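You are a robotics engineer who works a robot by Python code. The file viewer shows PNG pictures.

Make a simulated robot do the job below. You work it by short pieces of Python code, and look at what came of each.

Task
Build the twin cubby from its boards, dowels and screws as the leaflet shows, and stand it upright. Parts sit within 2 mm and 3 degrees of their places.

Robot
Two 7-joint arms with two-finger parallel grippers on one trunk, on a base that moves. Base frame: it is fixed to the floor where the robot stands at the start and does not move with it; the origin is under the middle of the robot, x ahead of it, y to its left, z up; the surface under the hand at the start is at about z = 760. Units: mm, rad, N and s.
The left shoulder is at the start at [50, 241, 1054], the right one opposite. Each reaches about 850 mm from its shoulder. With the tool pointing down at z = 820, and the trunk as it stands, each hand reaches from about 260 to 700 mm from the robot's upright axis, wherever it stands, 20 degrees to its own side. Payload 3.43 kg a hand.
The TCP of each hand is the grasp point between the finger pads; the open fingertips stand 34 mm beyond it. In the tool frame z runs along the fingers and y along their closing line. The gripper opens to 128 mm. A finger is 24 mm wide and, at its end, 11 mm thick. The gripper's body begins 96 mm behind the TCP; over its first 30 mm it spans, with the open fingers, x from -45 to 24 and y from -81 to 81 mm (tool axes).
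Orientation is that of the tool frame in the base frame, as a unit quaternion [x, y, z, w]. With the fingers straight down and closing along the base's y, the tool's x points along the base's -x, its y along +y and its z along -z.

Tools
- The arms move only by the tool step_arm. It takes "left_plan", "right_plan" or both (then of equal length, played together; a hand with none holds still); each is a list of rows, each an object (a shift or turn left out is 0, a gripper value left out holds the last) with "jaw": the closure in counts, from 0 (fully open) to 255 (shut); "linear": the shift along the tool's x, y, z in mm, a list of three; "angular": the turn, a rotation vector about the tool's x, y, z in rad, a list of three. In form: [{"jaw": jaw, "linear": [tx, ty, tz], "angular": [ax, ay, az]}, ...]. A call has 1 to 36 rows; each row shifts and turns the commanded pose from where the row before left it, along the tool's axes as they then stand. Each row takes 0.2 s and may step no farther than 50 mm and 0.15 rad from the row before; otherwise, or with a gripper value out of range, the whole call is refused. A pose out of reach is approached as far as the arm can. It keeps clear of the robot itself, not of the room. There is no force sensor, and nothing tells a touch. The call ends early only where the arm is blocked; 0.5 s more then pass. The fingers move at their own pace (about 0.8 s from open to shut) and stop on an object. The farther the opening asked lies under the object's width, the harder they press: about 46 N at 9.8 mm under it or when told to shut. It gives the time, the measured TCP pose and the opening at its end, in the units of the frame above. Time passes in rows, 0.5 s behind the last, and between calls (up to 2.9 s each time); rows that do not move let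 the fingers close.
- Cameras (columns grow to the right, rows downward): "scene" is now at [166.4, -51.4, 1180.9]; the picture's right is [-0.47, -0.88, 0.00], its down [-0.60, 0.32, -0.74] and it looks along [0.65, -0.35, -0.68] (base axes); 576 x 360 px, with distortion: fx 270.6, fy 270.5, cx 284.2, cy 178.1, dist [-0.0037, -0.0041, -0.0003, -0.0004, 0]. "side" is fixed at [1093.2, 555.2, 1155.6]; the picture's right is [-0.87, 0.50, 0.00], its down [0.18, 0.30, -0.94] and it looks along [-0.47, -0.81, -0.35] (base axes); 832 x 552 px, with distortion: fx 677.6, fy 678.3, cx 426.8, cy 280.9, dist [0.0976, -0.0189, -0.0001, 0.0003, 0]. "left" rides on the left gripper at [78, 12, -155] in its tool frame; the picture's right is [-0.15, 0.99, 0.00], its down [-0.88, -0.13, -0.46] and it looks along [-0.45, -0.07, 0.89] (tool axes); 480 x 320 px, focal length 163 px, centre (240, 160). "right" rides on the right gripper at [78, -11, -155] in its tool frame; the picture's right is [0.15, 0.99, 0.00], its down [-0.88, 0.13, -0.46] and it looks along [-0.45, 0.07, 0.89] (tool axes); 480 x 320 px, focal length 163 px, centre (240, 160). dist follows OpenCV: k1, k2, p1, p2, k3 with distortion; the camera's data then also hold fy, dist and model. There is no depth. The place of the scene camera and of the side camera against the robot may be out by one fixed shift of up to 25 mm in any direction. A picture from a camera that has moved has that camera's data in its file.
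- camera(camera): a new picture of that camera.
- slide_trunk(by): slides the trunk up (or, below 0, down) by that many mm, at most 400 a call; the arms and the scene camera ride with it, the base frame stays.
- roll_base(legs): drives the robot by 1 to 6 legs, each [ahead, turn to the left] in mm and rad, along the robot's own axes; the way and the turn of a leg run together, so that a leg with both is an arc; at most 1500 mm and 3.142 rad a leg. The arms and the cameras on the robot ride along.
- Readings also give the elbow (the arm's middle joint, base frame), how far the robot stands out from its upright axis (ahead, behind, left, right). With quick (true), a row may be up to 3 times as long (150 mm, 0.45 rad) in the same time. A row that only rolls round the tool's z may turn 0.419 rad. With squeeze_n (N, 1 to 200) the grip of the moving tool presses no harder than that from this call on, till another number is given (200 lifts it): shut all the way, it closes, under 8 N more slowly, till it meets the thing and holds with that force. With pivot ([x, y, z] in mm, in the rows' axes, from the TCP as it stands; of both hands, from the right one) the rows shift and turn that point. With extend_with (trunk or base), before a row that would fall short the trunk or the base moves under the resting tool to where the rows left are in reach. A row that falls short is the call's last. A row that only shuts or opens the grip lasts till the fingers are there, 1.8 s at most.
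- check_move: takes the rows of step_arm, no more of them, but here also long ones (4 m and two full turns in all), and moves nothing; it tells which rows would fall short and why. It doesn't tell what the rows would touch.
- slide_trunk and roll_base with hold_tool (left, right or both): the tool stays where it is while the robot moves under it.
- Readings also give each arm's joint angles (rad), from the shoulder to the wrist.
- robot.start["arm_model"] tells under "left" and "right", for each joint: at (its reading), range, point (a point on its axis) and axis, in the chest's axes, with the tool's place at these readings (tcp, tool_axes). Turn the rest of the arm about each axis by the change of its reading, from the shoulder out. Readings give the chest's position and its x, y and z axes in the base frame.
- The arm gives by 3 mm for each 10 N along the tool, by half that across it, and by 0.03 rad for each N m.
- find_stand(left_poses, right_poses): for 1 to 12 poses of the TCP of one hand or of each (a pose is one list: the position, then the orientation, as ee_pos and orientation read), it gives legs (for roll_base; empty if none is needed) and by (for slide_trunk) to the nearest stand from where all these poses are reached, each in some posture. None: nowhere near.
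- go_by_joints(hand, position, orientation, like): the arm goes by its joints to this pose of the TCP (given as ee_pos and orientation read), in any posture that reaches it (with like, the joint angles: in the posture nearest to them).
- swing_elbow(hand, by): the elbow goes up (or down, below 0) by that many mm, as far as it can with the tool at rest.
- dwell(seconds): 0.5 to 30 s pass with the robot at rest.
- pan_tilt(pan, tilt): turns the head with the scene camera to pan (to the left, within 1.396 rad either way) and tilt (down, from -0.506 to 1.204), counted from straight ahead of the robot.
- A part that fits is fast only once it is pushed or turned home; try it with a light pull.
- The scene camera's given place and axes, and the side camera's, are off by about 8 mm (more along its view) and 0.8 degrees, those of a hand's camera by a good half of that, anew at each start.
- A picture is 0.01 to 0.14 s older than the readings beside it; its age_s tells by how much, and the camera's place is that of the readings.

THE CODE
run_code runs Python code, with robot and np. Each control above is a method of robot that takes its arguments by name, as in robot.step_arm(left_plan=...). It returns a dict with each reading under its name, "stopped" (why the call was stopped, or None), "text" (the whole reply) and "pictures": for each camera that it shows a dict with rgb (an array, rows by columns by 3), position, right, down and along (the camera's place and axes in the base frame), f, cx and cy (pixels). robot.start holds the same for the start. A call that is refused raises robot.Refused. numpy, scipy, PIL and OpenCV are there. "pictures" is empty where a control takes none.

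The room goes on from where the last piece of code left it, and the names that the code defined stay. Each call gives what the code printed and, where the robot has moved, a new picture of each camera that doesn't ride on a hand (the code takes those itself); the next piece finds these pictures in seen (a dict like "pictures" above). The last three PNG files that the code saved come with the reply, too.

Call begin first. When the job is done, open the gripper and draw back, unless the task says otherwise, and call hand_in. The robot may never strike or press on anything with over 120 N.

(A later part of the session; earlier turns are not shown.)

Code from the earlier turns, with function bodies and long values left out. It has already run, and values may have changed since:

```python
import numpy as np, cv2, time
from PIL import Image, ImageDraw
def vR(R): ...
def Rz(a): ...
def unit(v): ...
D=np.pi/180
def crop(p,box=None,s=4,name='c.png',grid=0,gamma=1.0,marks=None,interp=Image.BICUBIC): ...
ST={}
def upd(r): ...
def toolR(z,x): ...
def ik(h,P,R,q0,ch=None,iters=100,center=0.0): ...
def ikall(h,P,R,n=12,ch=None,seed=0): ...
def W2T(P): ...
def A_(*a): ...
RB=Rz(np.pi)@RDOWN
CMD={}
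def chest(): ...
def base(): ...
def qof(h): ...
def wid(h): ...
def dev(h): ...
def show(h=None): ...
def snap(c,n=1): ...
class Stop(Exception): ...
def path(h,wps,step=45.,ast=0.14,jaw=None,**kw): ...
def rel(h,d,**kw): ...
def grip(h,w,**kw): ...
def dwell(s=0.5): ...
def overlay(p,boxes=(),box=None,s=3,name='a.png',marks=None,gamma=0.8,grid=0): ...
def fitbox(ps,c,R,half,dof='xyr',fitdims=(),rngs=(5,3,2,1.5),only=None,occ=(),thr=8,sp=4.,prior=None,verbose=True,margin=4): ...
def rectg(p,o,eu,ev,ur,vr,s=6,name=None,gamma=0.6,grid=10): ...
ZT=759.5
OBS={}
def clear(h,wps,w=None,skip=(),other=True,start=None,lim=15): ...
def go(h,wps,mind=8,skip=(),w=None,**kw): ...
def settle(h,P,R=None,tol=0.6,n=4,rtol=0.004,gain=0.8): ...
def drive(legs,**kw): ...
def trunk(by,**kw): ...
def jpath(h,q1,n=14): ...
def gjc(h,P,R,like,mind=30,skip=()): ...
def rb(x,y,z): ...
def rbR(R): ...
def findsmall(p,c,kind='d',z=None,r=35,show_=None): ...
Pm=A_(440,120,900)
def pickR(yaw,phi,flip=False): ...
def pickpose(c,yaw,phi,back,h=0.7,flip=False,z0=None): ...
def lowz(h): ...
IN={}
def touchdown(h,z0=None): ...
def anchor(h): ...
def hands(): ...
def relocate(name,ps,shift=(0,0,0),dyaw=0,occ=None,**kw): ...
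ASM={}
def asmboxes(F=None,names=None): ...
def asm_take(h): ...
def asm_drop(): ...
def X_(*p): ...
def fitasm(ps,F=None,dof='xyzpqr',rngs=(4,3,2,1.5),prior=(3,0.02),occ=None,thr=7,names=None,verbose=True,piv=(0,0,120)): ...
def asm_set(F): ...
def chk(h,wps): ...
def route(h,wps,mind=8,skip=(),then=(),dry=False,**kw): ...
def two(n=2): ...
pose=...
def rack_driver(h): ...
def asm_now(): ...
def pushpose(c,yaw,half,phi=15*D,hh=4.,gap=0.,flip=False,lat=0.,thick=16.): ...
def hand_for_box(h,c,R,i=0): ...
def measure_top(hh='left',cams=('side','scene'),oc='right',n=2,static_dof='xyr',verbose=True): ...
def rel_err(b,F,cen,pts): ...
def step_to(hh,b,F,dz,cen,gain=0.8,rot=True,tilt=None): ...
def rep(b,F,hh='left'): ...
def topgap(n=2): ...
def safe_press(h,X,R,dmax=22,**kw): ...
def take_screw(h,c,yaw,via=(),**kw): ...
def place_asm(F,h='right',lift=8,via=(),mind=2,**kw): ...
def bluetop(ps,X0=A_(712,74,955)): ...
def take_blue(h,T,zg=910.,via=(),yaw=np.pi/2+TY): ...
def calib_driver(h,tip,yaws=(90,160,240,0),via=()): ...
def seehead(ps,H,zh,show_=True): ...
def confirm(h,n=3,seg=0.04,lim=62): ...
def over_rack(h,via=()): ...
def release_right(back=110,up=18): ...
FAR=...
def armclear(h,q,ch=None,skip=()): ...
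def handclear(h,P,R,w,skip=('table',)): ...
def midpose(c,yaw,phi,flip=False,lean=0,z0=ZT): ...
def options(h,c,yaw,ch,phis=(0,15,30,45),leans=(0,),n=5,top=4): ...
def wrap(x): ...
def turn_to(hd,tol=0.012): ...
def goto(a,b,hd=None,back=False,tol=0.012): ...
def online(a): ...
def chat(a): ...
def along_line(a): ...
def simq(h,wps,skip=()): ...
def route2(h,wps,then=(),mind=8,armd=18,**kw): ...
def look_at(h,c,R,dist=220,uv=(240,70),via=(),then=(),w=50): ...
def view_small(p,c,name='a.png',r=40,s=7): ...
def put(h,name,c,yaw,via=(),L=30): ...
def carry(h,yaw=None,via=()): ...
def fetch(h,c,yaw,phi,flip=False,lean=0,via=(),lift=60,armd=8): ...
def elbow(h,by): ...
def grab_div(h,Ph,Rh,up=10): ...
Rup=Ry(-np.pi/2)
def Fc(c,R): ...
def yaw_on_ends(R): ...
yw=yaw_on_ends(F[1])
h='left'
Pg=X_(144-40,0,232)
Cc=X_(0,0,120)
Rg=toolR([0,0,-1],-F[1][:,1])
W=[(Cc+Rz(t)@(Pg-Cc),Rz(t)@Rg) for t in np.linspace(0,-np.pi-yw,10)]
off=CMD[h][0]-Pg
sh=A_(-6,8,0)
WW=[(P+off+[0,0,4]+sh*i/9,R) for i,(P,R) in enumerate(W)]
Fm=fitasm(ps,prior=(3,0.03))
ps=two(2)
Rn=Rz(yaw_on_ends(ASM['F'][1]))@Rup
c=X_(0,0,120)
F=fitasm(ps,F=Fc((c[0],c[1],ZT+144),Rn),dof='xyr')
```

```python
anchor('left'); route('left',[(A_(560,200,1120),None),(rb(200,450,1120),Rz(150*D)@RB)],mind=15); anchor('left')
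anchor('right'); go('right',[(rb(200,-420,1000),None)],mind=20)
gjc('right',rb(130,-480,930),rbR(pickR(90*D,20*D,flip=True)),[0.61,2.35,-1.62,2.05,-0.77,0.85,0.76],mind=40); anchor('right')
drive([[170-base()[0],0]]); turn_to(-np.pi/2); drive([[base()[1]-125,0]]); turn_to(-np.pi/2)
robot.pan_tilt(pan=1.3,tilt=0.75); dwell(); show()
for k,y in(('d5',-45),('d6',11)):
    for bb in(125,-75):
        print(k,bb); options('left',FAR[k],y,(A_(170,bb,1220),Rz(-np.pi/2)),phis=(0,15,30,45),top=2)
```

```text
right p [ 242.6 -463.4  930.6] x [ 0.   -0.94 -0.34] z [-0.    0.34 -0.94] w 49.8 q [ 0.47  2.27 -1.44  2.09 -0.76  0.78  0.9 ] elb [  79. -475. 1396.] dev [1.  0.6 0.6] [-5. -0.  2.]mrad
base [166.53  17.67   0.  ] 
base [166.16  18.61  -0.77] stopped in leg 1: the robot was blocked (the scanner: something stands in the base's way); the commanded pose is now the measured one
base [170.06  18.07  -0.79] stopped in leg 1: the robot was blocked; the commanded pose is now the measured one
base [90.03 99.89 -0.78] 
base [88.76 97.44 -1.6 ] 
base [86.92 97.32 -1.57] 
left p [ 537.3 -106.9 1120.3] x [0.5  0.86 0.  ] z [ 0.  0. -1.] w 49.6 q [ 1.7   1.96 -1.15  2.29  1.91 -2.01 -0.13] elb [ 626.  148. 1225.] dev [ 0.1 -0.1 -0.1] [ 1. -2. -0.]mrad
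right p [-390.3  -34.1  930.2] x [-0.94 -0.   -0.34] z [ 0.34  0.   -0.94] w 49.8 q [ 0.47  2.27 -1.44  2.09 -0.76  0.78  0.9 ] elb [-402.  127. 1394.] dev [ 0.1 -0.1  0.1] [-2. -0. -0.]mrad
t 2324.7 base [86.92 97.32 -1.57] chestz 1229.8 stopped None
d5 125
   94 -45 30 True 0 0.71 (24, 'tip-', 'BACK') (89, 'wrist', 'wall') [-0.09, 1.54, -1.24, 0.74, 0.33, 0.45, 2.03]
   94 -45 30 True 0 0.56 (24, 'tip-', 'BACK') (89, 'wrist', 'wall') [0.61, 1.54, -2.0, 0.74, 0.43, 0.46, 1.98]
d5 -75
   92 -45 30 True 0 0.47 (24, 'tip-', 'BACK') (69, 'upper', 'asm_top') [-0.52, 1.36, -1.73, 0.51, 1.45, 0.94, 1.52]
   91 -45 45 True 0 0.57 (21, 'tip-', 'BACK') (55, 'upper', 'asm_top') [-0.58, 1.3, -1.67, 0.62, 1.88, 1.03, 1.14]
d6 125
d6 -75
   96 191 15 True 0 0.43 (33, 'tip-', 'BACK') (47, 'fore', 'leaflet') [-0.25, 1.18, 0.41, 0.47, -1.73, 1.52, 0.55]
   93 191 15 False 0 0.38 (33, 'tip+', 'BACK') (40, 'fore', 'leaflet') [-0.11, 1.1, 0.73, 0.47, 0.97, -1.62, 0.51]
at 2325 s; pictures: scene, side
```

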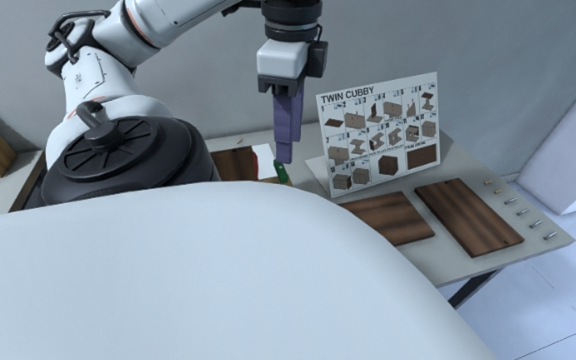

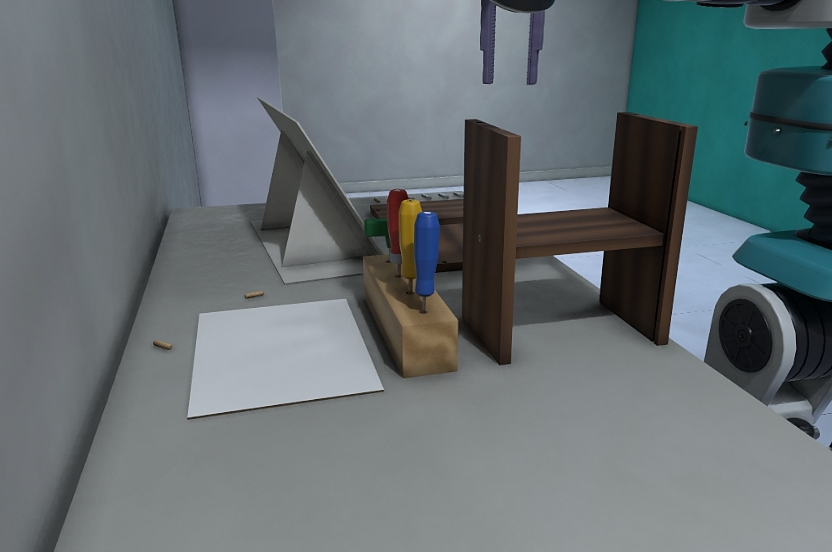

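```python
def drive(legs,**kw):
    r=upd(robot.roll_base(legs=[[float(a),float(b)] for a,b in legs],**kw))
    for h_ in ('left','right'): CMD[h_]=pose(h_)
    print('base',base().round(3),r['stopped'] or '')
    if r['stopped']: raise Stop(r['stopped'])
    return r
sd=snap('side',3); F2=fitasm([sd],dof='xyr'); print('H moved',(F2[0]-ASM['F'][0]).round(1))
for k in('S1','BACK','rack'):
    b=fitbox([sd],*OBS[k],occ=asmboxes(),verbose=False); print(k,(b[0]-OBS[k][0]).round(1))
B=base(); MK=[A_(B[0]+dy,B[1],z) for dy in(150,175,200,225) for z in(700,760,820)]
overlay(sd,[OBS['table']],box=(650,180,832,480),s=3.5,marks=MK)
```

```text
fitasm n [458] med 0.10 inl 1.00 dx [-0.1 -0.2 -0.1]
H moved [-0.1 -0.1  0. ]
S1 [-1.4  0.5  0. ]
BACK [ 0.1 -5.   0. ]
rack [0.3 2.8 0. ]
at 2325 s; pictures: a.png
```

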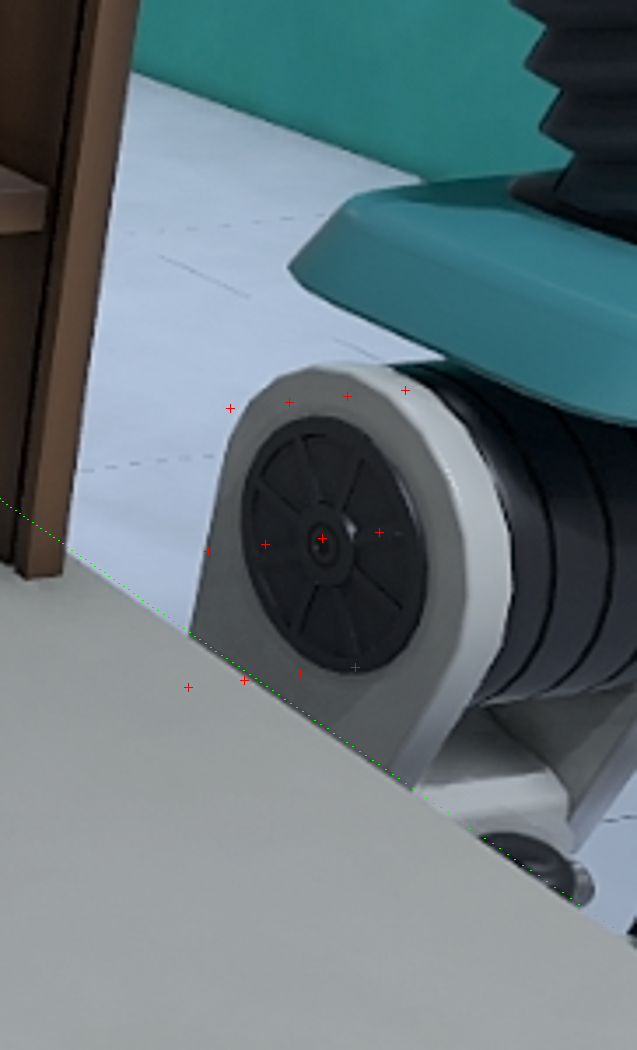

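```python
goto(138,-85,-np.pi/2); anchor('left'); anchor('right')
c0,Rc=chest()
for dz in(0,60):
    print('d6',dz); options('left',FAR['d6'],11,(c0-[0,0,dz],Rc),phis=(0,8,15),leans=(0,),top=4,n=8)
show('left')
```

```text
base [94.58 97.45 -1.31] 
base [139.06 -79.35  -1.3 ] 
base [137.75 -78.79  -1.57] 
d6 0
   87 11 0 False 0 0.61 (31, 'tip-', 'BACK') (27, 'fore', 'leaflet') [-0.54, 1.13, 0.57, 0.76, 1.32, -1.29, -2.39]
   81 11 0 False 0 0.67 (31, 'tip-', 'BACK') (21, 'upper', 'asm_top') [-0.48, 1.1, 0.64, 0.76, -1.93, 1.34, 0.74]
   64 191 0 False 0 0.43 (10, 'cam', 'leaflet') (28, 'fore', 'leaflet') [0.26, 1.56, -1.42, 0.76, -0.55, 0.88, -2.57]
   40 11 8 True 0 0.7 (6, 'cam', 'leaflet') (4, 'wrist', 'leaflet') [0.38, 1.67, -1.52, 1.04, -0.82, 0.64, -2.3]
d6 60
   91 11 0 False 0 0.54 (31, 'tip-', 'BACK') (31, 'fore', 'leaflet') [1.29, 1.76, -2.03, 0.93, -1.03, 1.04, 0.77]
   85 191 8 False 0 0.32 (27, 'cam', 'leaflet') (39, 'fore', 'leaflet') [0.34, 1.56, -1.39, 0.54, -0.52, 1.22, -2.68]
   84 191 8 True 0 0.46 (31, 'tip-', 'BACK') (26, 'upper', 'asm_top') [-0.49, 1.28, 0.53, 0.54, 1.5, -1.48, -2.54]
   81 191 8 True 0 0.49 (31, 'tip-', 'BACK') (22, 'upper', 'asm_top') [-0.42, 1.25, 0.6, 0.54, -1.77, 1.52, 0.6]
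left p [ 585.7 -282.8 1120.2] x [0.51 0.86 0.  ] z [ 0.  0. -1.] w 49.6 q [ 1.7   1.96 -1.15  2.3   1.91 -2.   -0.13] elb [ 673.  -29. 1226.] dev [0. 0. 0.] [0. 0. 0.]mrad
at 2329 s; pictures: scene, side
```

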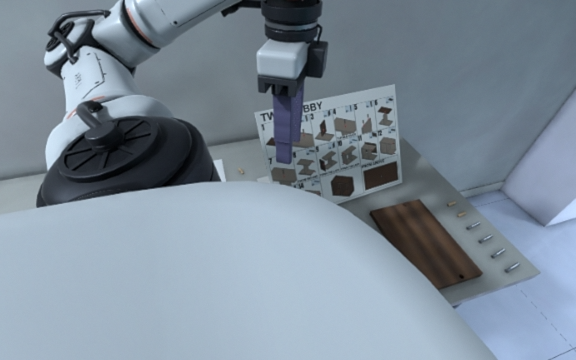

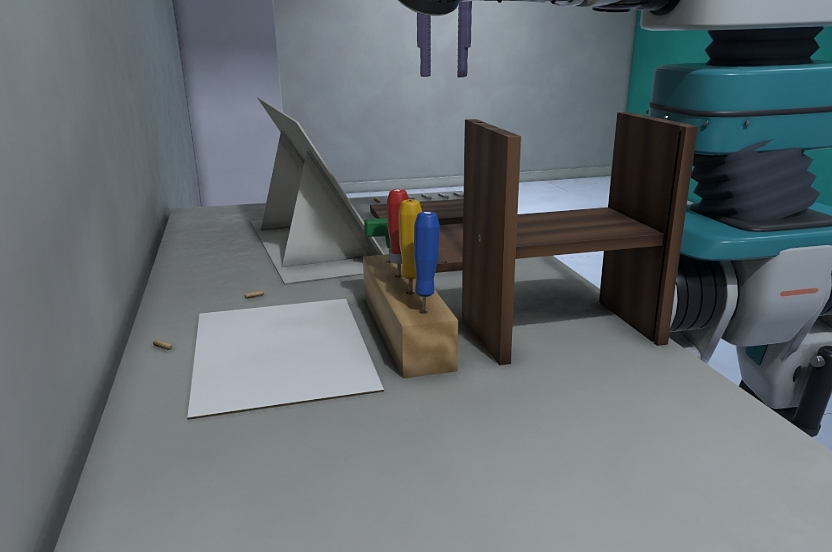

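```python
h='left'; P,R=midpose(FAR['d6'],11*D,2*D)
route2(h,[(A_(800,-190,1080),R),(P+[0,10,200],R)],mind=12,armd=15)
elbow(h,60); print(simq(h,[(P,R)]),chk(h,[(P,R)]))
route2(h,[(P+[0,0,75],R)],mind=10,armd=15)
p=snap(h,3); sh=[]; c,ang,L,w=findsmall(p,FAR['d6'],'d',r=25,show_=sh); print(c,ang/D,L,w); print(simq(h,[(P,R)]),W2T(ST['left_elbow']))
view_small(p,FAR['d6'],s=6)
```

```text
arm (108, 'upper', 'asm_top') now (127, 'wrist', 'leaflet') q [ 1.36  1.98 -1.48  1.13  1.66 -1.49 -2.22]
elbow [ 665.  -45. 1301.] [ 0.84  2.02 -1.36  1.13  2.02 -1.28 -2.28] 
(24, 'fore', 'leaflet') every row is in reach
arm (37, 'wrist', 'leaflet') now (38, 'wrist', 'leaflet') q [ 0.92  1.82 -1.72  1.04  2.14 -1.   -2.33]
[ 917.29 -216.12  763.5 ] 18.443292697620002 30.042818644426024 8.794920211435553
(24, 'fore', 'leaflet') [ 685.81  -77.56 1253.8 ]
at 2335 s; pictures: scene, side, a.png
```

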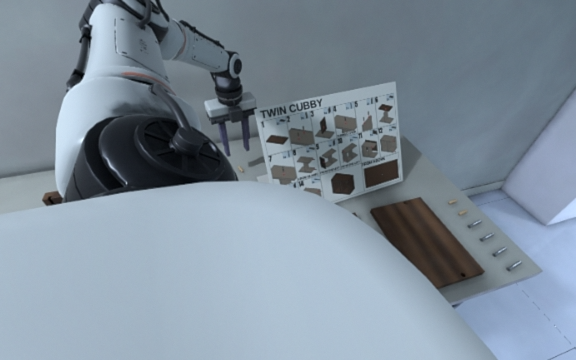

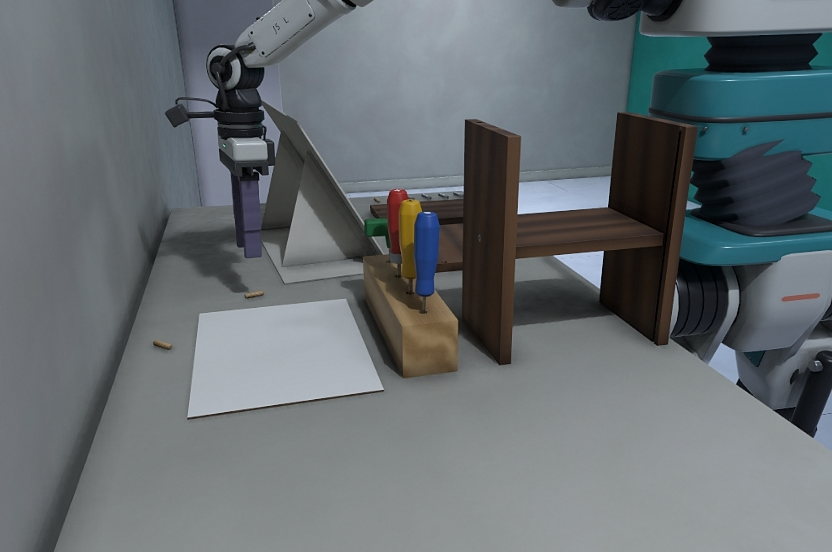

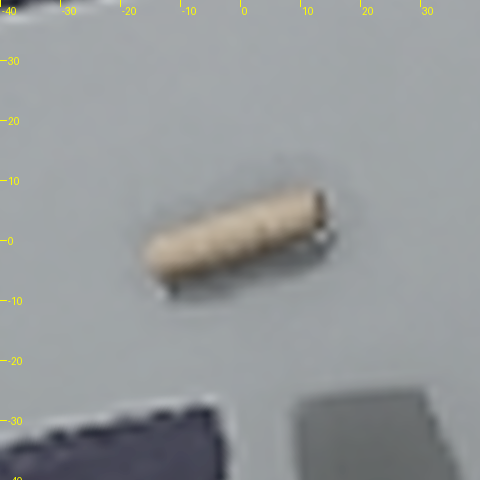

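```python
fetch(h,c,ang,1*D,armd=15); P,R=CMD[h]
route2(h,[(P+[0,15,120],R),(A_(800,-190,1100),R),(A_(660,-290,1115),Rz(60*D)@R)],mind=12,armd=15)
drive([[base()[1]-125,0]]); anchor(h)
put(h,'d6',(438,-290),90*D,via=[(A_(470,-260,1115),None)])
p=snap(h,2); print(findsmall(p,(438,-290),'d',r=20)); show(h)
c0,Rc=chest(); options('left',FAR['d5'],-45,(c0,Rc),phis=(30,40,50),top=4,n=8);
```

```text
arm (26, 'fore', 'leaflet') now (36, 'wrist', 'leaflet') q [ 0.93  1.75 -1.8   0.96  2.24 -0.97 -2.26]
picked 5.9 5.9
(36, 'wrist', 'leaflet')
arm (52, 'wrist', 'leaflet') now (134, 'upper', 'asm_bottom') q [ 0.78  2.31 -0.79  2.05  2.08 -1.48 -0.28]
base [138.43 127.28  -1.57] 
arm (119, 'upper', 'asm_bottom') now (119, 'upper', 'asm_bottom') q [-1.14  2.45  0.45  1.82  1.8  -0.72  0.82]
Traceback (most recent call last):
  File "code197", line 4, in <module>
    put(h,'d6',(438,-290),90*D,via=[(A_(470,-260,1115),None)])
    ~~~^^^^^^^^^^^^^^^^^^^^^^^^^^^^^^^^^^^^^^^^^^^^^^^^^^^^^^^
  File "code172", line 11, in put
    place_mid(h,A_(c[0],c[1],ZT+4),yaw); anchor(h)
    ~~~~~~~~~^^^^^^^^^^^^^^^^^^^^^^^^^^
Stop: left hand would fall short: row 2 (row 2: joint 1, 2 at its end (1 is at the shoulder); short by 15.0 mm and 0.0 rad; another posture of the arm reaches the last pose; with extend_with the robot looks for a place from which the rows are in reach)
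at 2352 s; pictures: scene, side
```

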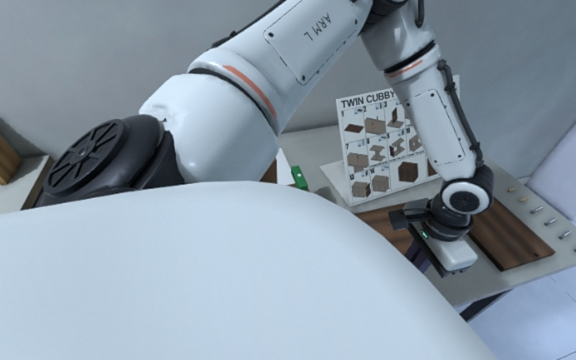

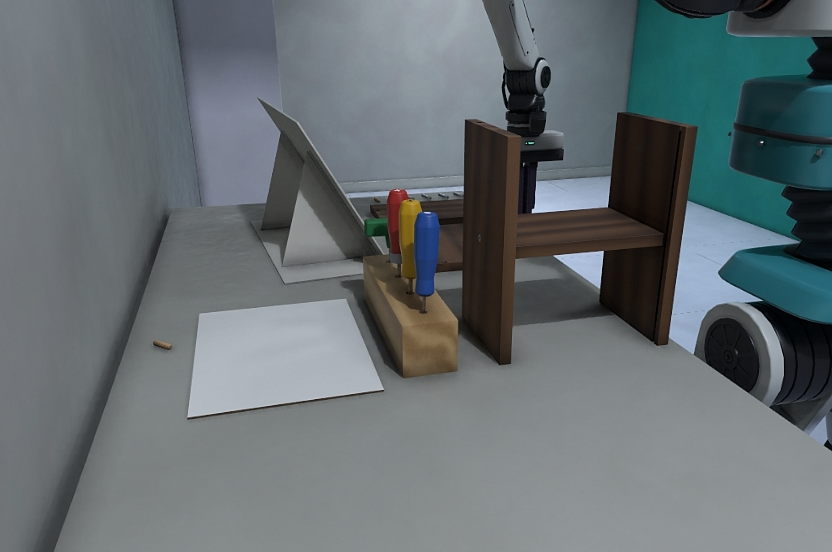

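```python
show(h); elbow(h,-90); print(armclear(h,qof(h)))
cT,dT,R0,yaw0=IN[h]; R=Rz(90*D-yaw0)@R0; P=A_(438,-290,ZT+4)-R@cT; print(chk(h,[(P,R)]),simq(h,[(P,R)]))
```

```text
left p [ 436.8 -291.5  846.3] x [0.   1.   0.02] z [ 0.    0.02 -1.  ] w 5.9 q [-1.14  2.45  0.45  1.82  1.8  -0.72  0.82] elb [ 570. -148. 1308.] dev [0. 0. 0.] [0. 0. 0.]mrad
elbow [ 579. -147. 1304.] [-1.15  2.43  0.48  1.83  1.78 -0.74  0.83] 
(118, 'upper', 'asm_bottom')
left hand would fall short: row 2 (row 2: joint 1, 2 at its end (1 is at the shoulder); short by 26.0 mm and 0.0 rad; another posture of the arm reaches the last pose; with extend_with the robot looks for a place from which the rows are in reach) (118, 'upper', 'asm_bottom')
at 2352 s; pictures: scene, side
```

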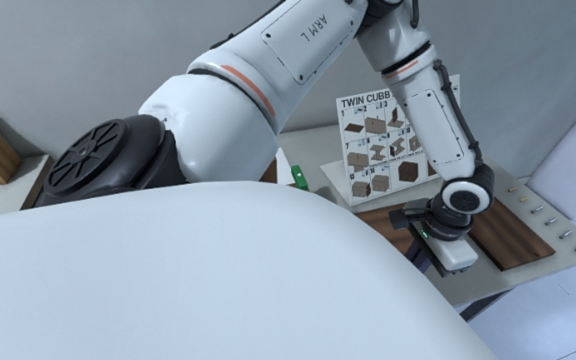

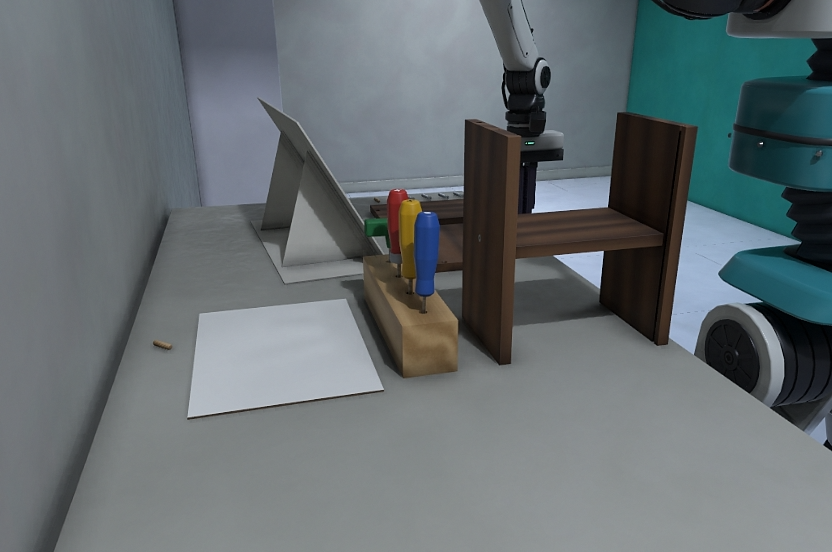

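```python
trunk(-38); anchor(h); print(lowz(h)-ZT,pose(h)[0])
settle(h,P+[0,0,10],R,tol=2,n=1); touchdown(h); grip(h,9.5); grip(h,20); rel(h,(0,0,50),step=15); IN.pop(h); anchor(h)
OBS['d6']=(A_(438,-290,ZT+4),Rz(np.pi/2),A_(15,5,4)); trunk(38); anchor(h)
p=snap(h,2); print(findsmall(p,(438,-290),'d',r=20)); show(h)
c0,Rc=chest(); options('left',FAR['d5'],-45,(c0,Rc),phis=(30,40,50),top=6,n=8);
```

```text
chest z 1185.5 
14.163227203733982 [ 435.42 -291.17  807.9 ]
chest z 1218.9 
(array([ 438.18, -291.5 ,  763.5 ]), np.float64(1.5659366251191507), np.float64(30.501292138094172), np.float64(8.565952807355703))
left p [ 437.6 -290.8  883.6] x [-0.    1.    0.02] z [-0.    0.02 -1.  ] w 20.2 q [-1.01  2.44  0.42  1.88  1.88 -0.77  0.78] elb [ 575. -134. 1333.] dev [0. 0. 0.] [0. 0. 0.]mrad
   92 -45 40 True 0 0.59 (22, 'tip-', 'BACK') (70, 'upper', 'asm_top') [0.08, 1.45, -1.53, 0.62, 0.88, 0.48, 1.59]
   89 -45 50 False 0 0.69 (19, 'tip+', 'BACK') (63, 'fore', 'blue') [-0.19, 1.43, -1.3, 0.73, -1.67, -0.54, 1.02]
   89 -45 50 True 0 0.69 (19, 'tip-', 'BACK') (63, 'fore', 'blue') [-0.1, 1.43, -1.42, 0.73, 1.5, 0.55, 1.02]
   59 -45 30 True 0 0.15 (24, 'tip-', 'BACK') (26, 'upper', 'asm_top') [0.12, 1.27, -1.01, 0.19, -0.28, 0.74, 2.25]
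   56 -45 30 False 0 0.15 (24, 'tip+', 'BACK') (23, 'upper', 'asm_top') [0.04, 1.25, -0.54, 0.19, -0.72, 0.76, -0.84]
   55 -45 30 True 0 0.16 (24, 'tip-', 'BACK') (22, 'upper', 'asm_top') [0.0, 1.23, -0.26, 0.19, 2.16, -0.78, -0.82]
at 2359 s; pictures: scene, side
```

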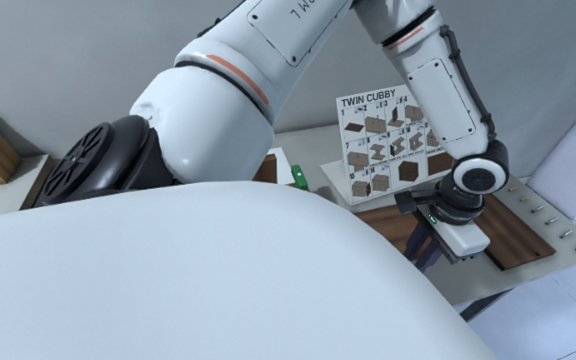

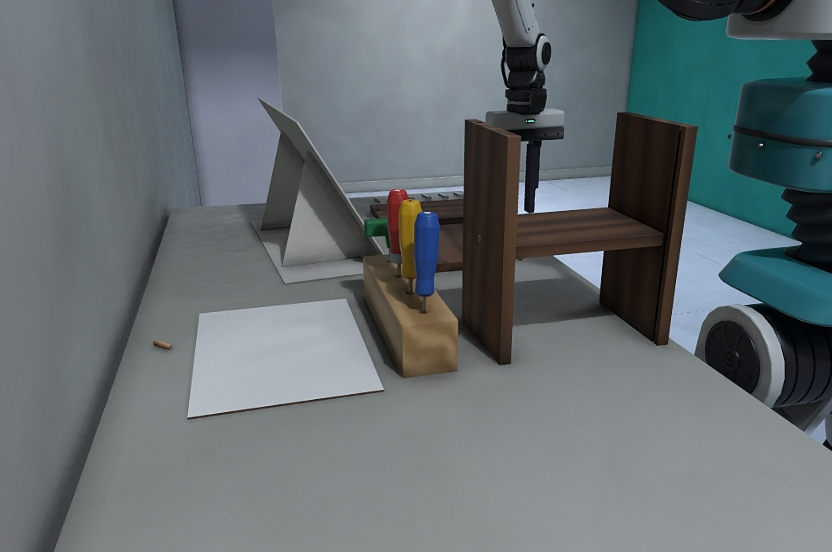

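```python
route2(h,[(A_(470,-270,1115),None),(A_(700,-130,1120),None)],mind=12,armd=15)
cB,RBk,hB=OBS['BACK']; yB=np.arctan2(RBk[1,0],RBk[0,0])-np.pi; print(yB/D)
grip(h,100)
for flip in(False,True):
    W0=pushpose(cB,yB,hB[0],phi=12*D,hh=0.5,gap=9,flip=flip,thick=3); W1=pushpose(cB+[0,340,0],yB,hB[0],phi=12*D,hh=0.5,flip=flip,thick=3)
    w=route(h,[(A_(850,-100,1050),W0[1]),(W0[0]+[0,0,70],W0[1])],then=[W0,W1],dry=True)
    print(flip,w is not None, None if w is None else simq(h,w+[W0,W1]),handclear(h,*W0,100))
```

```text
arm (116, 'upper', 'asm_bottom') now (117, 'upper', 'asm_bottom') q [ 0.77  2.05 -0.67  1.81  1.94 -1.65 -0.07]
-89.02776114925358
False True (71, 'upper', 'asm_top') (10, 'tip-', 'BACK')
True True (76, 'wrist', 'leaflet') (10, 'tip-', 'BACK')
at 2364 s; pictures: scene, side
```

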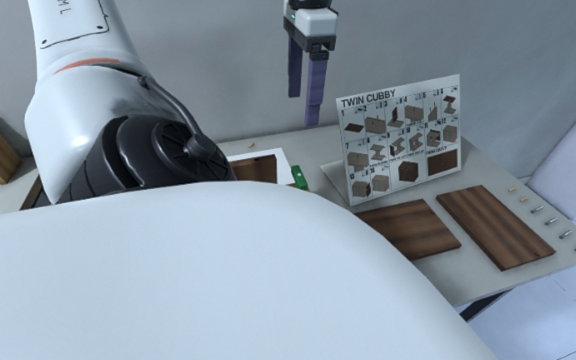

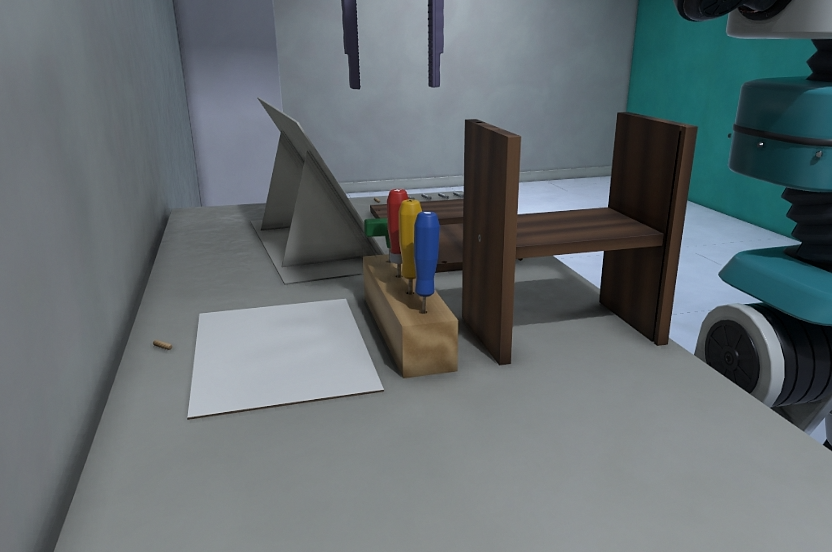

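```python
flip=True
W0=pushpose(cB,yB,hB[0],phi=12*D,hh=0.5,gap=9,flip=flip,thick=3)
route2(h,[(A_(850,-100,1050),W0[1]),(W0[0]+[0,0,70],W0[1])],then=[W0],mind=10)
ps=[snap('side',2),snap(h,2)]; b=fitbox(ps,*OBS['BACK'],occ=hands()+[OBS['rack']]); print(b[0],np.arctan2(b[1][1,0],b[1][0,0])/D); OBS['BACK']=b
cB,RBk,hB=b; yB=np.arctan2(RBk[1,0],RBk[0,0])-np.pi
W0=pushpose(cB,yB,hB[0],phi=12*D,hh=0.5,gap=8,flip=flip,thick=3)
def set_down(h,W0,pre=2.0):
    go(h,[(W0[0]+[0,0,12],W0[1])],mind=4,step=20); settle(h,W0[0]+[0,0,10],W0[1],tol=1.0,n=3,rtol=0.003); anchor(h); touchdown(h)
    for i in range(4):
        if dev(h)[0][2]>pre: break
        rel(h,(0,0,-1.3))
    print('down',round(lowz(h)-ZT,1),dev(h)[0].round(1))
def slide(h,d,seg=30,pre=2.5,step=10):
    d=np.array(d,float); n=max(1,int(round(np.linalg.norm(d)/seg))); log=[]
    for i in range(n):
        dz=np.clip(dev(h)[0][2]-pre,-2,2)*0.6
        rel(h,d/n+[0,0,dz],step=step); log.append((round(lowz(h)-ZT,1),round(dev(h)[0][2],1)))
    print(np.array(log).tolist(),dev(h)[0].round(1))
set_down(h,W0); dB=-A_(np.cos(yB),np.sin(yB),0); slide(h,dB*60)
sd=snap('side',2); b=relocate('BACK',[sd],shift=dB*50,rxy=15,ryaw=4*D); overlay(sd,[b],box=(120,150,480,480),s=2.5)
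```

```text
arm (76, 'wrist', 'leaflet') now (79, 'wrist', 'leaflet') q [ 0.92  1.58 -1.45  0.92  2.07 -1.01 -0.79]
fitbox n 250 med 0.26 inl 0.79 dx [ 0.1 -5.  -0. ] sd [0.1 0.2 0.1]
[884.95 -18.55 761.  ] 90.96787946743036
down -0.1 [ 1.6 -0.2  2.6]
[[-0.5, 2.1], [-0.1, 2.9]] [ 0.8 -6.8  2.9]
fitbox n 246 med 0.29 inl 0.80 dx [ 0.6 -5.2  0.5] sd [0.1 0.2 0.1]
BACK [884.7  23.2 761. ] yaw 91.3
at 2373 s; pictures: scene, side, a.png
```

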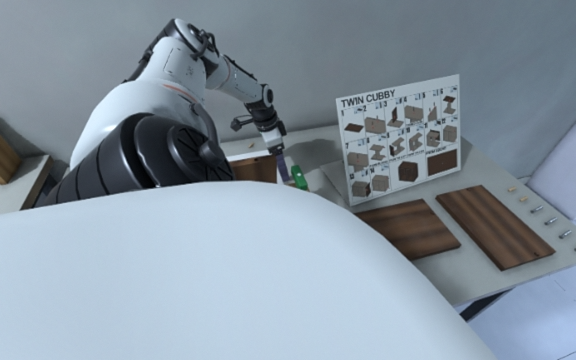

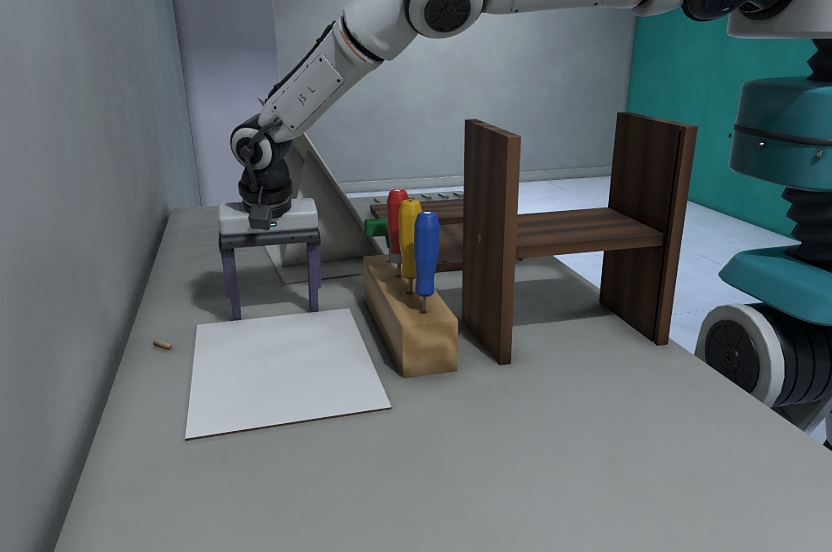

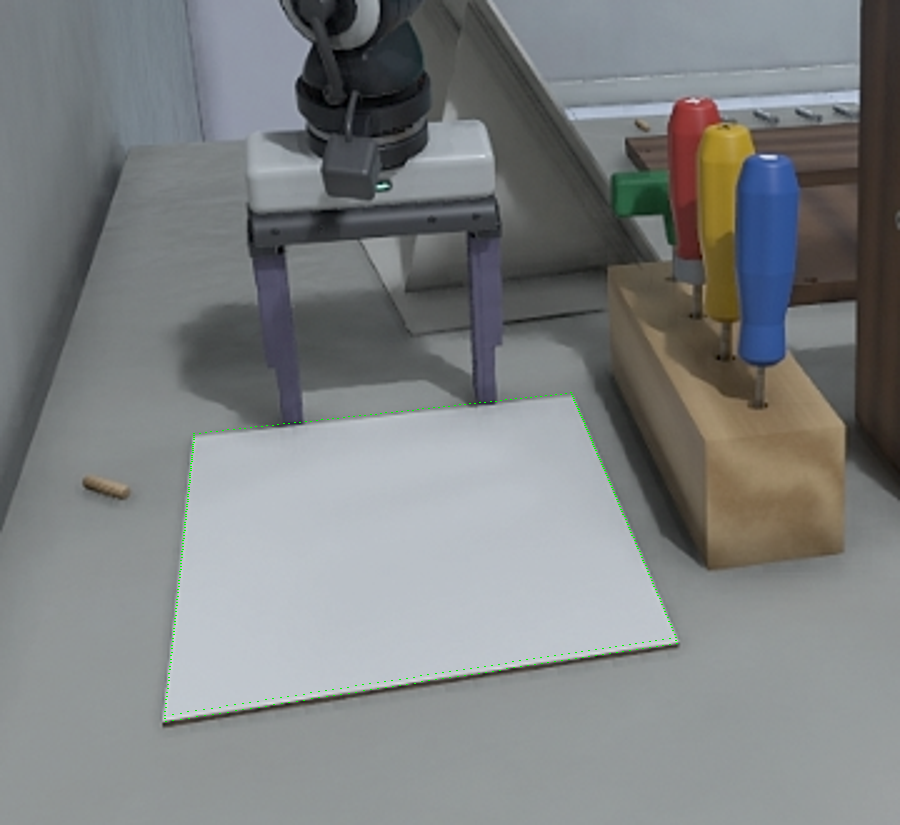

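```python
print(simq(h,[(CMD[h][0]+dB*300,None)]),chk(h,[(CMD[h][0]+dB*300,CMD[h][1])]))
slide(h,dB*300,pre=2.0)
path(h,[(CMD[h][0]-dB*12+[0,0,5],None),(CMD[h][0]-dB*14+[0,0,110],None)],step=20); anchor(h)
ps=[snap('side',2),snap(h,2)]; b=relocate('BACK',ps,shift=dB*303,rxy=20,ryaw=6*D); overlay(ps[1],[b],s=2); show(h)
```

```text
(103, 'wrist', 'blue') every row is in reach
[[0.6, 2.9], [1.2, 3.1], [1.0, 2.1], [1.0, 2.1], [0.3, 1.3], [1.6, 3.0], [0.4, 1.2], [0.4, 1.7], [0.0, 1.5], [0.1, 1.9]] [ 2.1 -7.9  1.9]
fitbox n 146 med 0.23 inl 0.97 dx [-0.4  0.1 -0.5] sd [0.1 0.2 0.1]
BACK [880.2 327.3 761. ] yaw 91.0
left p [884.  162.8 901.1] x [-0.01  0.98 -0.2 ] z [ 0.01 -0.2  -0.98] w 100.1 q [ 1.33  2.33 -1.98  1.2   2.2  -1.05 -1.35] elb [ 616.  277. 1258.] dev [0. 0. 0.] [0. 0. 0.]mrad
at 2387 s; pictures: scene, side, a.png
```

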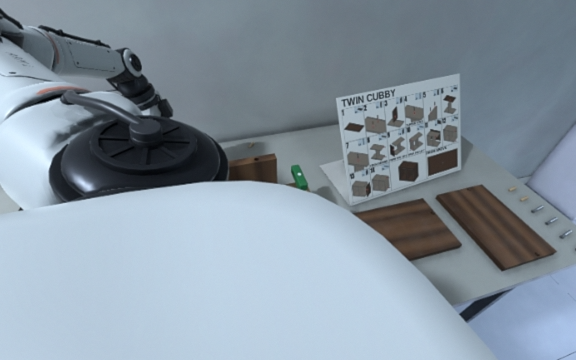

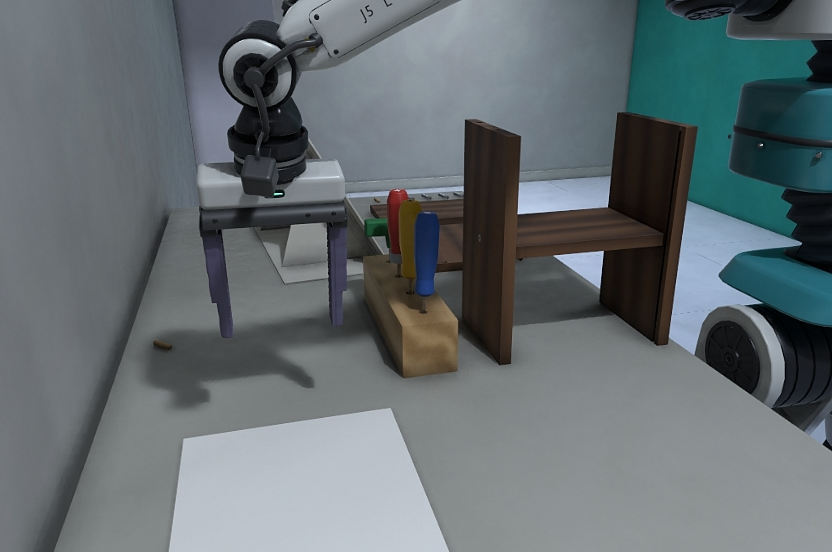

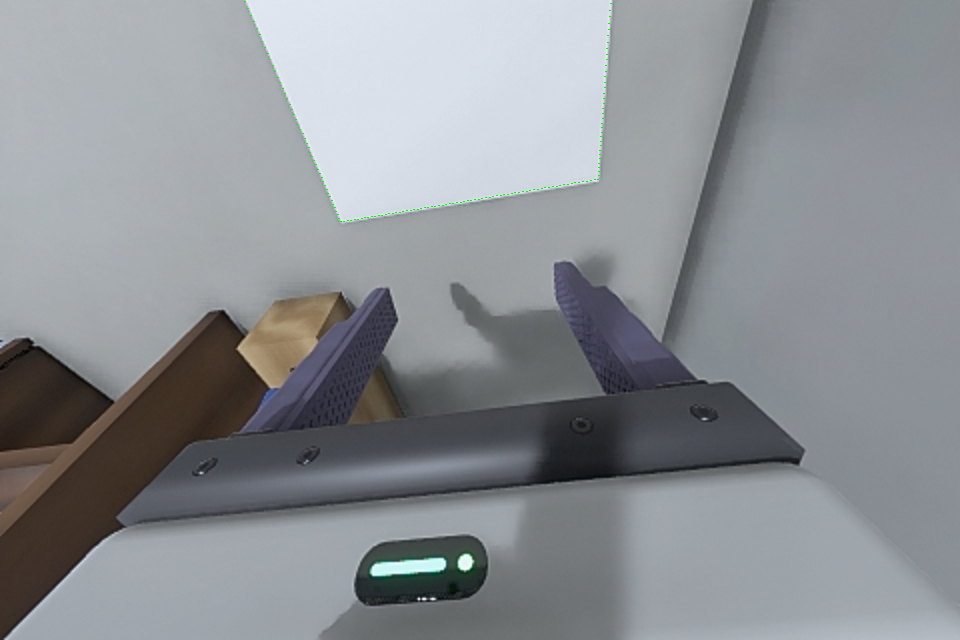

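```python
route2(h,[(A_(800,100,1100),None)],mind=12)
drive([[base()[1]-290,0]]); anchor(h)
cB,RBk,hB=OBS['BACK']; yB=np.arctan2(RBk[1,0],RBk[0,0])-np.pi/2; dB=-A_(np.cos(yB),np.sin(yB),0)
for flip in(True,False):
    W0=pushpose(cB,yB,hB[1],phi=18*D,hh=0.5,gap=9,flip=flip,thick=3); W1=(W0[0]+dB*370,W0[1])
    w=route(h,[(A_(880,320,1000),W0[1]),(W0[0]+[0,0,70],W0[1])],then=[W0,W1],dry=True)
    print(flip,w is not None, None if w is None else simq(h,w+[W0,W1]),handclear(h,*W0,100))
    if w is not None: break
route2(h,[(A_(880,320,1000),W0[1]),(W0[0]+[0,0,70],W0[1])],then=[W0],mind=10)
b=fitbox([snap(h,2)],*OBS['BACK']); print(b[0]-cB)
set_down(h,W0); slide(h,dB*120,pre=2.0)
crop(snap(h,1),s=1.5,name='a.png')
```

```text
arm (115, 'upper', 'asm_bottom') now (116, 'upper', 'asm_bottom') q [ 1.4   2.56 -1.25  1.67  1.89 -1.64 -0.82]
base [137.4  291.33  -1.57] 
True True (109, 'wrist', 'wall') (10, 'tip-', 'BACK')
arm (109, 'wrist', 'wall') now (109, 'wrist', 'wall') q [ 2.14  2.24 -1.82  0.88  1.08 -1.21  0.3 ]
fitbox n 124 med 0.11 inl 1.00 dx [ 0.9 -0.8 -0.5] sd [0.1 0.2 0.1]
[ 0.88 -0.78  0.  ]
down 0.9 [0.5 2.1 6. ]
[[0.7, 4.6], [1.4, 4.1], [-0.3, 1.2], [-0.1, 1.9]] [4.2 1.4 1.9]
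at 2405 s; pictures: scene, side, a.png
```

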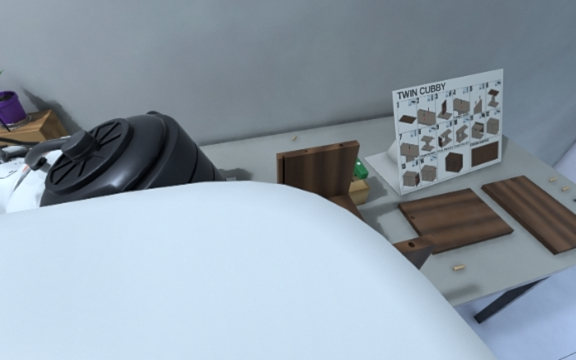

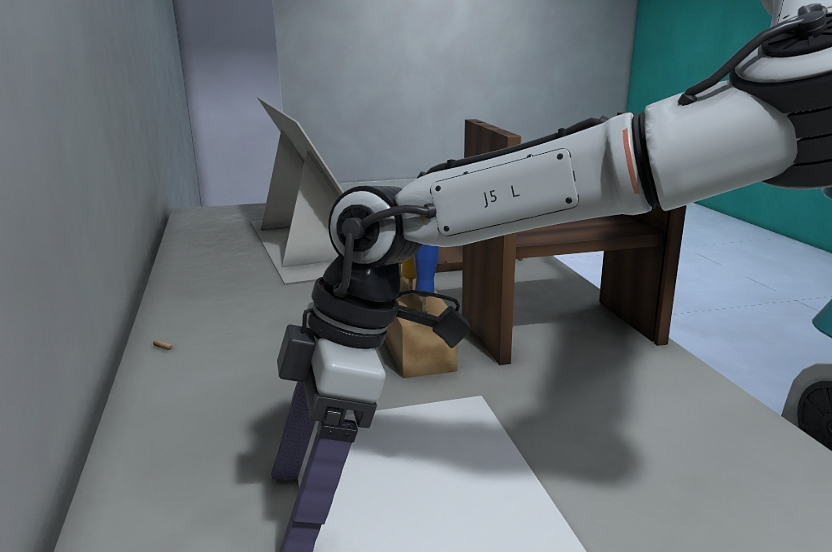

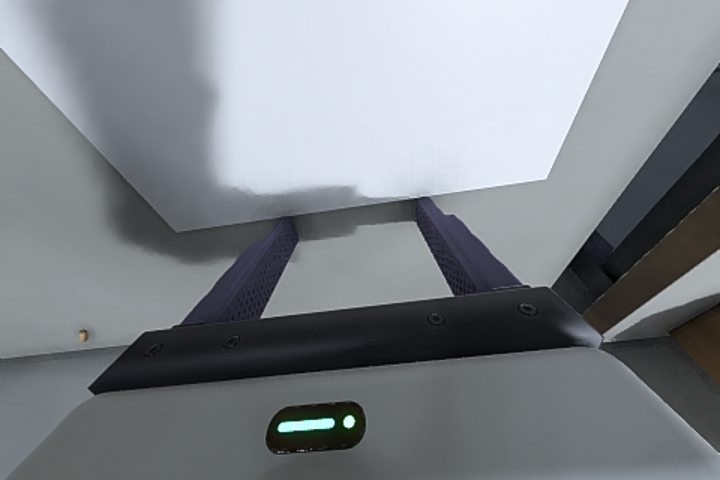

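```python
print(simq(h,[(CMD[h][0]+dB*235,None)]),chk(h,[(CMD[h][0]+dB*235,CMD[h][1])]))
slide(h,dB*235,pre=2.0)
path(h,[(CMD[h][0]-dB*12+[0,0,5],None),(CMD[h][0]-dB*60+[0,0,140],None)],step=20); anchor(h)
ps=[snap('side',2),snap(h,2)]; b=relocate('BACK',ps,shift=dB*342,rxy=20,ryaw=6*D); show(h)
c0,Rc=chest()
for db in(0,-80,-160):
    P,R=pickpose(A_(1037,-61,0),-45*D,50*D,10.5,flip=True); print(db)
    for q,e,m,el in ikall(h,P,R,n=10,ch=(c0+[0,db,0],Rc))[:4]: print('  ',q.round(2),round(m,2),el.round(0),armclear(h,q,(c0+[0,db,0],Rc)))
print(handclear(h,P,R,24))
```

```text
(154, 'wrist', 'BACK') every row is in reach
[[0.0, 2.0], [0.1, 2.1], [0.2, 2.1], [-0.3, 1.6], [0.2, 2.4], [0.7, 2.6], [0.5, 2.1], [0.3, 1.9]] [1.5 2.7 1.9]
fitbox n 173 med 0.17 inl 0.98 dx [-0.3 -1.   0.1] sd [0.1 0.2 0.1]
BACK [533.  324.2 761. ] yaw 91.1
left p [704.6 326.  934. ] x [-0.95 -0.01 -0.31] z [ 0.31  0.01 -0.95] w 100.1 q [ 0.33  2.56 -1.97  2.35  0.01 -0.16  2.8 ] elb [ 564.  333. 1450.] dev [0. 0. 0.] [0. 0. 0.]mrad
0
   [ 0.61  1.27 -1.75  0.52 -2.24 -0.25 -1.7 ] 0.49 [ 669.  184. 1124.] (52, 'fore', 'blue')
   [ 0.42  1.27 -1.36  0.52  0.5   0.21  1.64] 0.49 [ 669.  195. 1118.] (52, 'fore', 'blue')
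   [ 0.08  1.18 -0.46  0.52 -0.75  0.23  2.34] 0.49 [ 662.  216. 1092.] (48, 'fore', 'blue')
   [ 0.14  0.88  0.7   0.52  1.05 -0.54 -0.68] 0.49 [ 626.  202. 1034.] (21, 'fore', 'blue')
-80
   [ 0.11  1.42 -1.34  0.73 -1.85 -0.34 -2.1 ] 0.7 [ 682.  152. 1152.] (59, 'fore', 'blue')
   [ 0.05  1.41 -1.25  0.73  1.25  0.33  1.05] 0.7 [ 682.  154. 1151.] (59, 'fore', 'blue')
   [-0.15  0.8   0.97  0.73  1.11 -0.64 -0.74] 0.69 [ 612.  182. 1014.] (7, 'fore', 'blue')
   [ 0.24  0.7   1.52  0.73  0.53 -0.86 -1.04] 0.69 [ 595.  110. 1000.] (-46, 'upper', 'asm_top')
-160
   [-0.12  1.46 -1.43  0.78  1.58  0.57  0.96] 0.75 [ 685.   87. 1164.] (61, 'fore', 'blue')
   [ 0.04  0.69  1.63  0.78  0.69 -0.95 -1.11] 0.75 [592.  77. 992.] (-51, 'fore', 'asm_top')
   [-0.3   0.73  1.21  0.78  1.19 -0.74 -0.91] 0.75 [ 600.  140. 1007.] (-19, 'upper', 'asm_top')
   [-0.21  0.71  1.31  0.78 -2.08  0.8   2.19] 0.75 [596. 125. 999.] (-34, 'upper', 'asm_top')
(43, 'cam', 'table')
at 2415 s; pictures: scene, side
```

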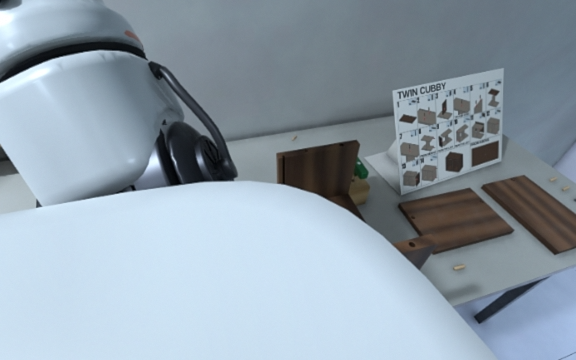

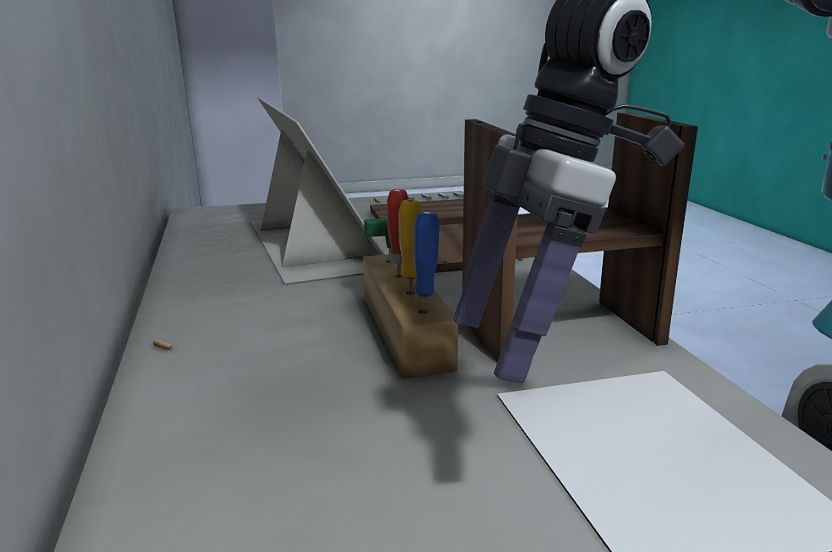

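```python
grip(h,50); anchor(h); route2(h,[(A_(860,360,1080),None)],mind=15)
drive([[80,0]]); anchor(h)
Pm=A_(930,170,1020); q,e,m,el=ik(h,Pm,R,[0.05,1.41,-1.25,0.9,1.25,0.45,1.05],center=0.3); print(q,e,m,el,qof(h))
q0=qof(h); print(min(armclear(h,q0+(q-q0)*t) for t in np.linspace(0,1,15)),clear(h,jpath(h,q),lim=80))
```

```text
Traceback (most recent call last):
  File "code205", line 1, in <module>
    grip(h,50); anchor(h); route2(h,[(A_(860,360,1080),None)],mind=15)
                           ~~~~~~^^^^^^^^^^^^^^^^^^^^^^^^^^^^^^^^^^^^^
  File "code170", line 16, in route2
    if w is None: route(h,wps,then=then,mind=mind)
                  ~~~~~^^^^^^^^^^^^^^^^^^^^^^^^^^^
Stop: [('left hand would fall short: row 1, 2, 3, 4, 5 (row 1: joint 2, 7 at its end (1 is at the shoulder); short by 34.0 mm and 0.0 rad; another posture of the arm reaches the l', {}), ('left hand would fall short: row 3, 4, 5, 6 (row 3: joint 2, 7 at its end (1 is at the shoulder); short by 4.0 mm and 0.07 rad; another posture of the arm reaches the last', {})]
at 2416 s; pictures: scene, side
```

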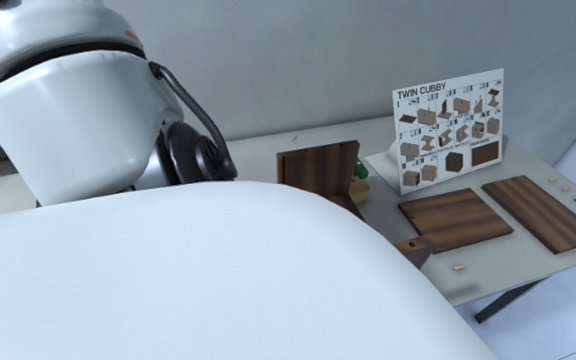

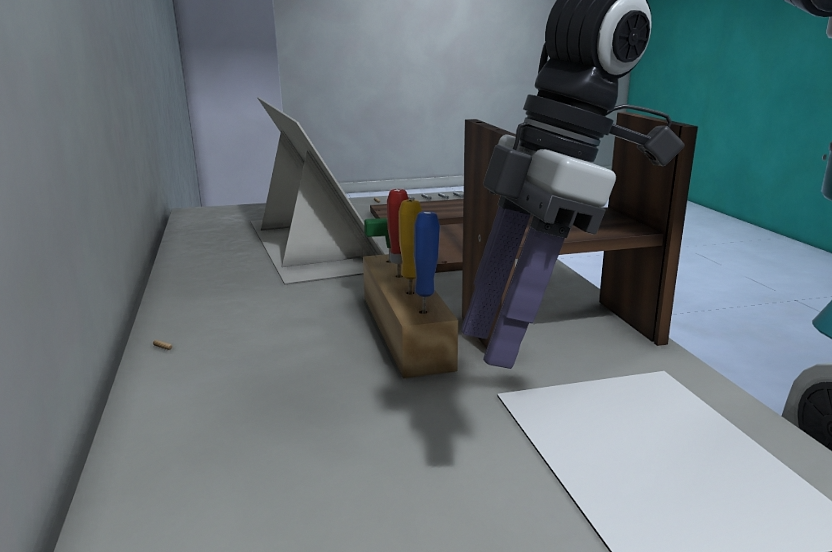

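```python
def jplan(h,P,R,n=14,fam=None,skip=()):
    q0=qof(h); out=[]
    for q,e,m,el in ikall(h,P,R,n=n):
        if fam is not None and not fam(q): continue
        wp=jpath(h,q,20); c=clear(h,wp,lim=200,skip=skip); hc=min([(v[0],k) for k,v in c.items()] or [(200,'')])
        ac=min(armclear(h,q0+(q-q0)*t) for t in np.linspace(0,1,15)); dv=max(np.linalg.norm(np.cross(w[0]-CMD[h][0],unit(P-CMD[h][0]+1e-6))) for w in wp)
        out.append((q,m,hc,ac,dv,min(w[0][2] for w in wp))); print(q.round(2),'m %.2f'%m,hc,ac,'dev %.0f zmin %.0f'%out[-1][4:])
    return out
Pm=A_(880,280,1060); o=jplan(h,Pm,R,fam=lambda q:q[5]>0)
```

```text
[-0.67  0.45  1.97  1.81 -1.97  1.61  2.68] m 0.32 (-8.0, 'asm_div') (-51, 'wrist', 'asm_top') dev 578 zmin 884
[-0.3   2.25 -2.08  1.81  1.77  1.35  0.85] m 0.32 (129.2, 'table') (165, 'upper', 'asm_bottom') dev 21 zmin 926
at 2416 s; pictures: none, as the robot has not moved
```

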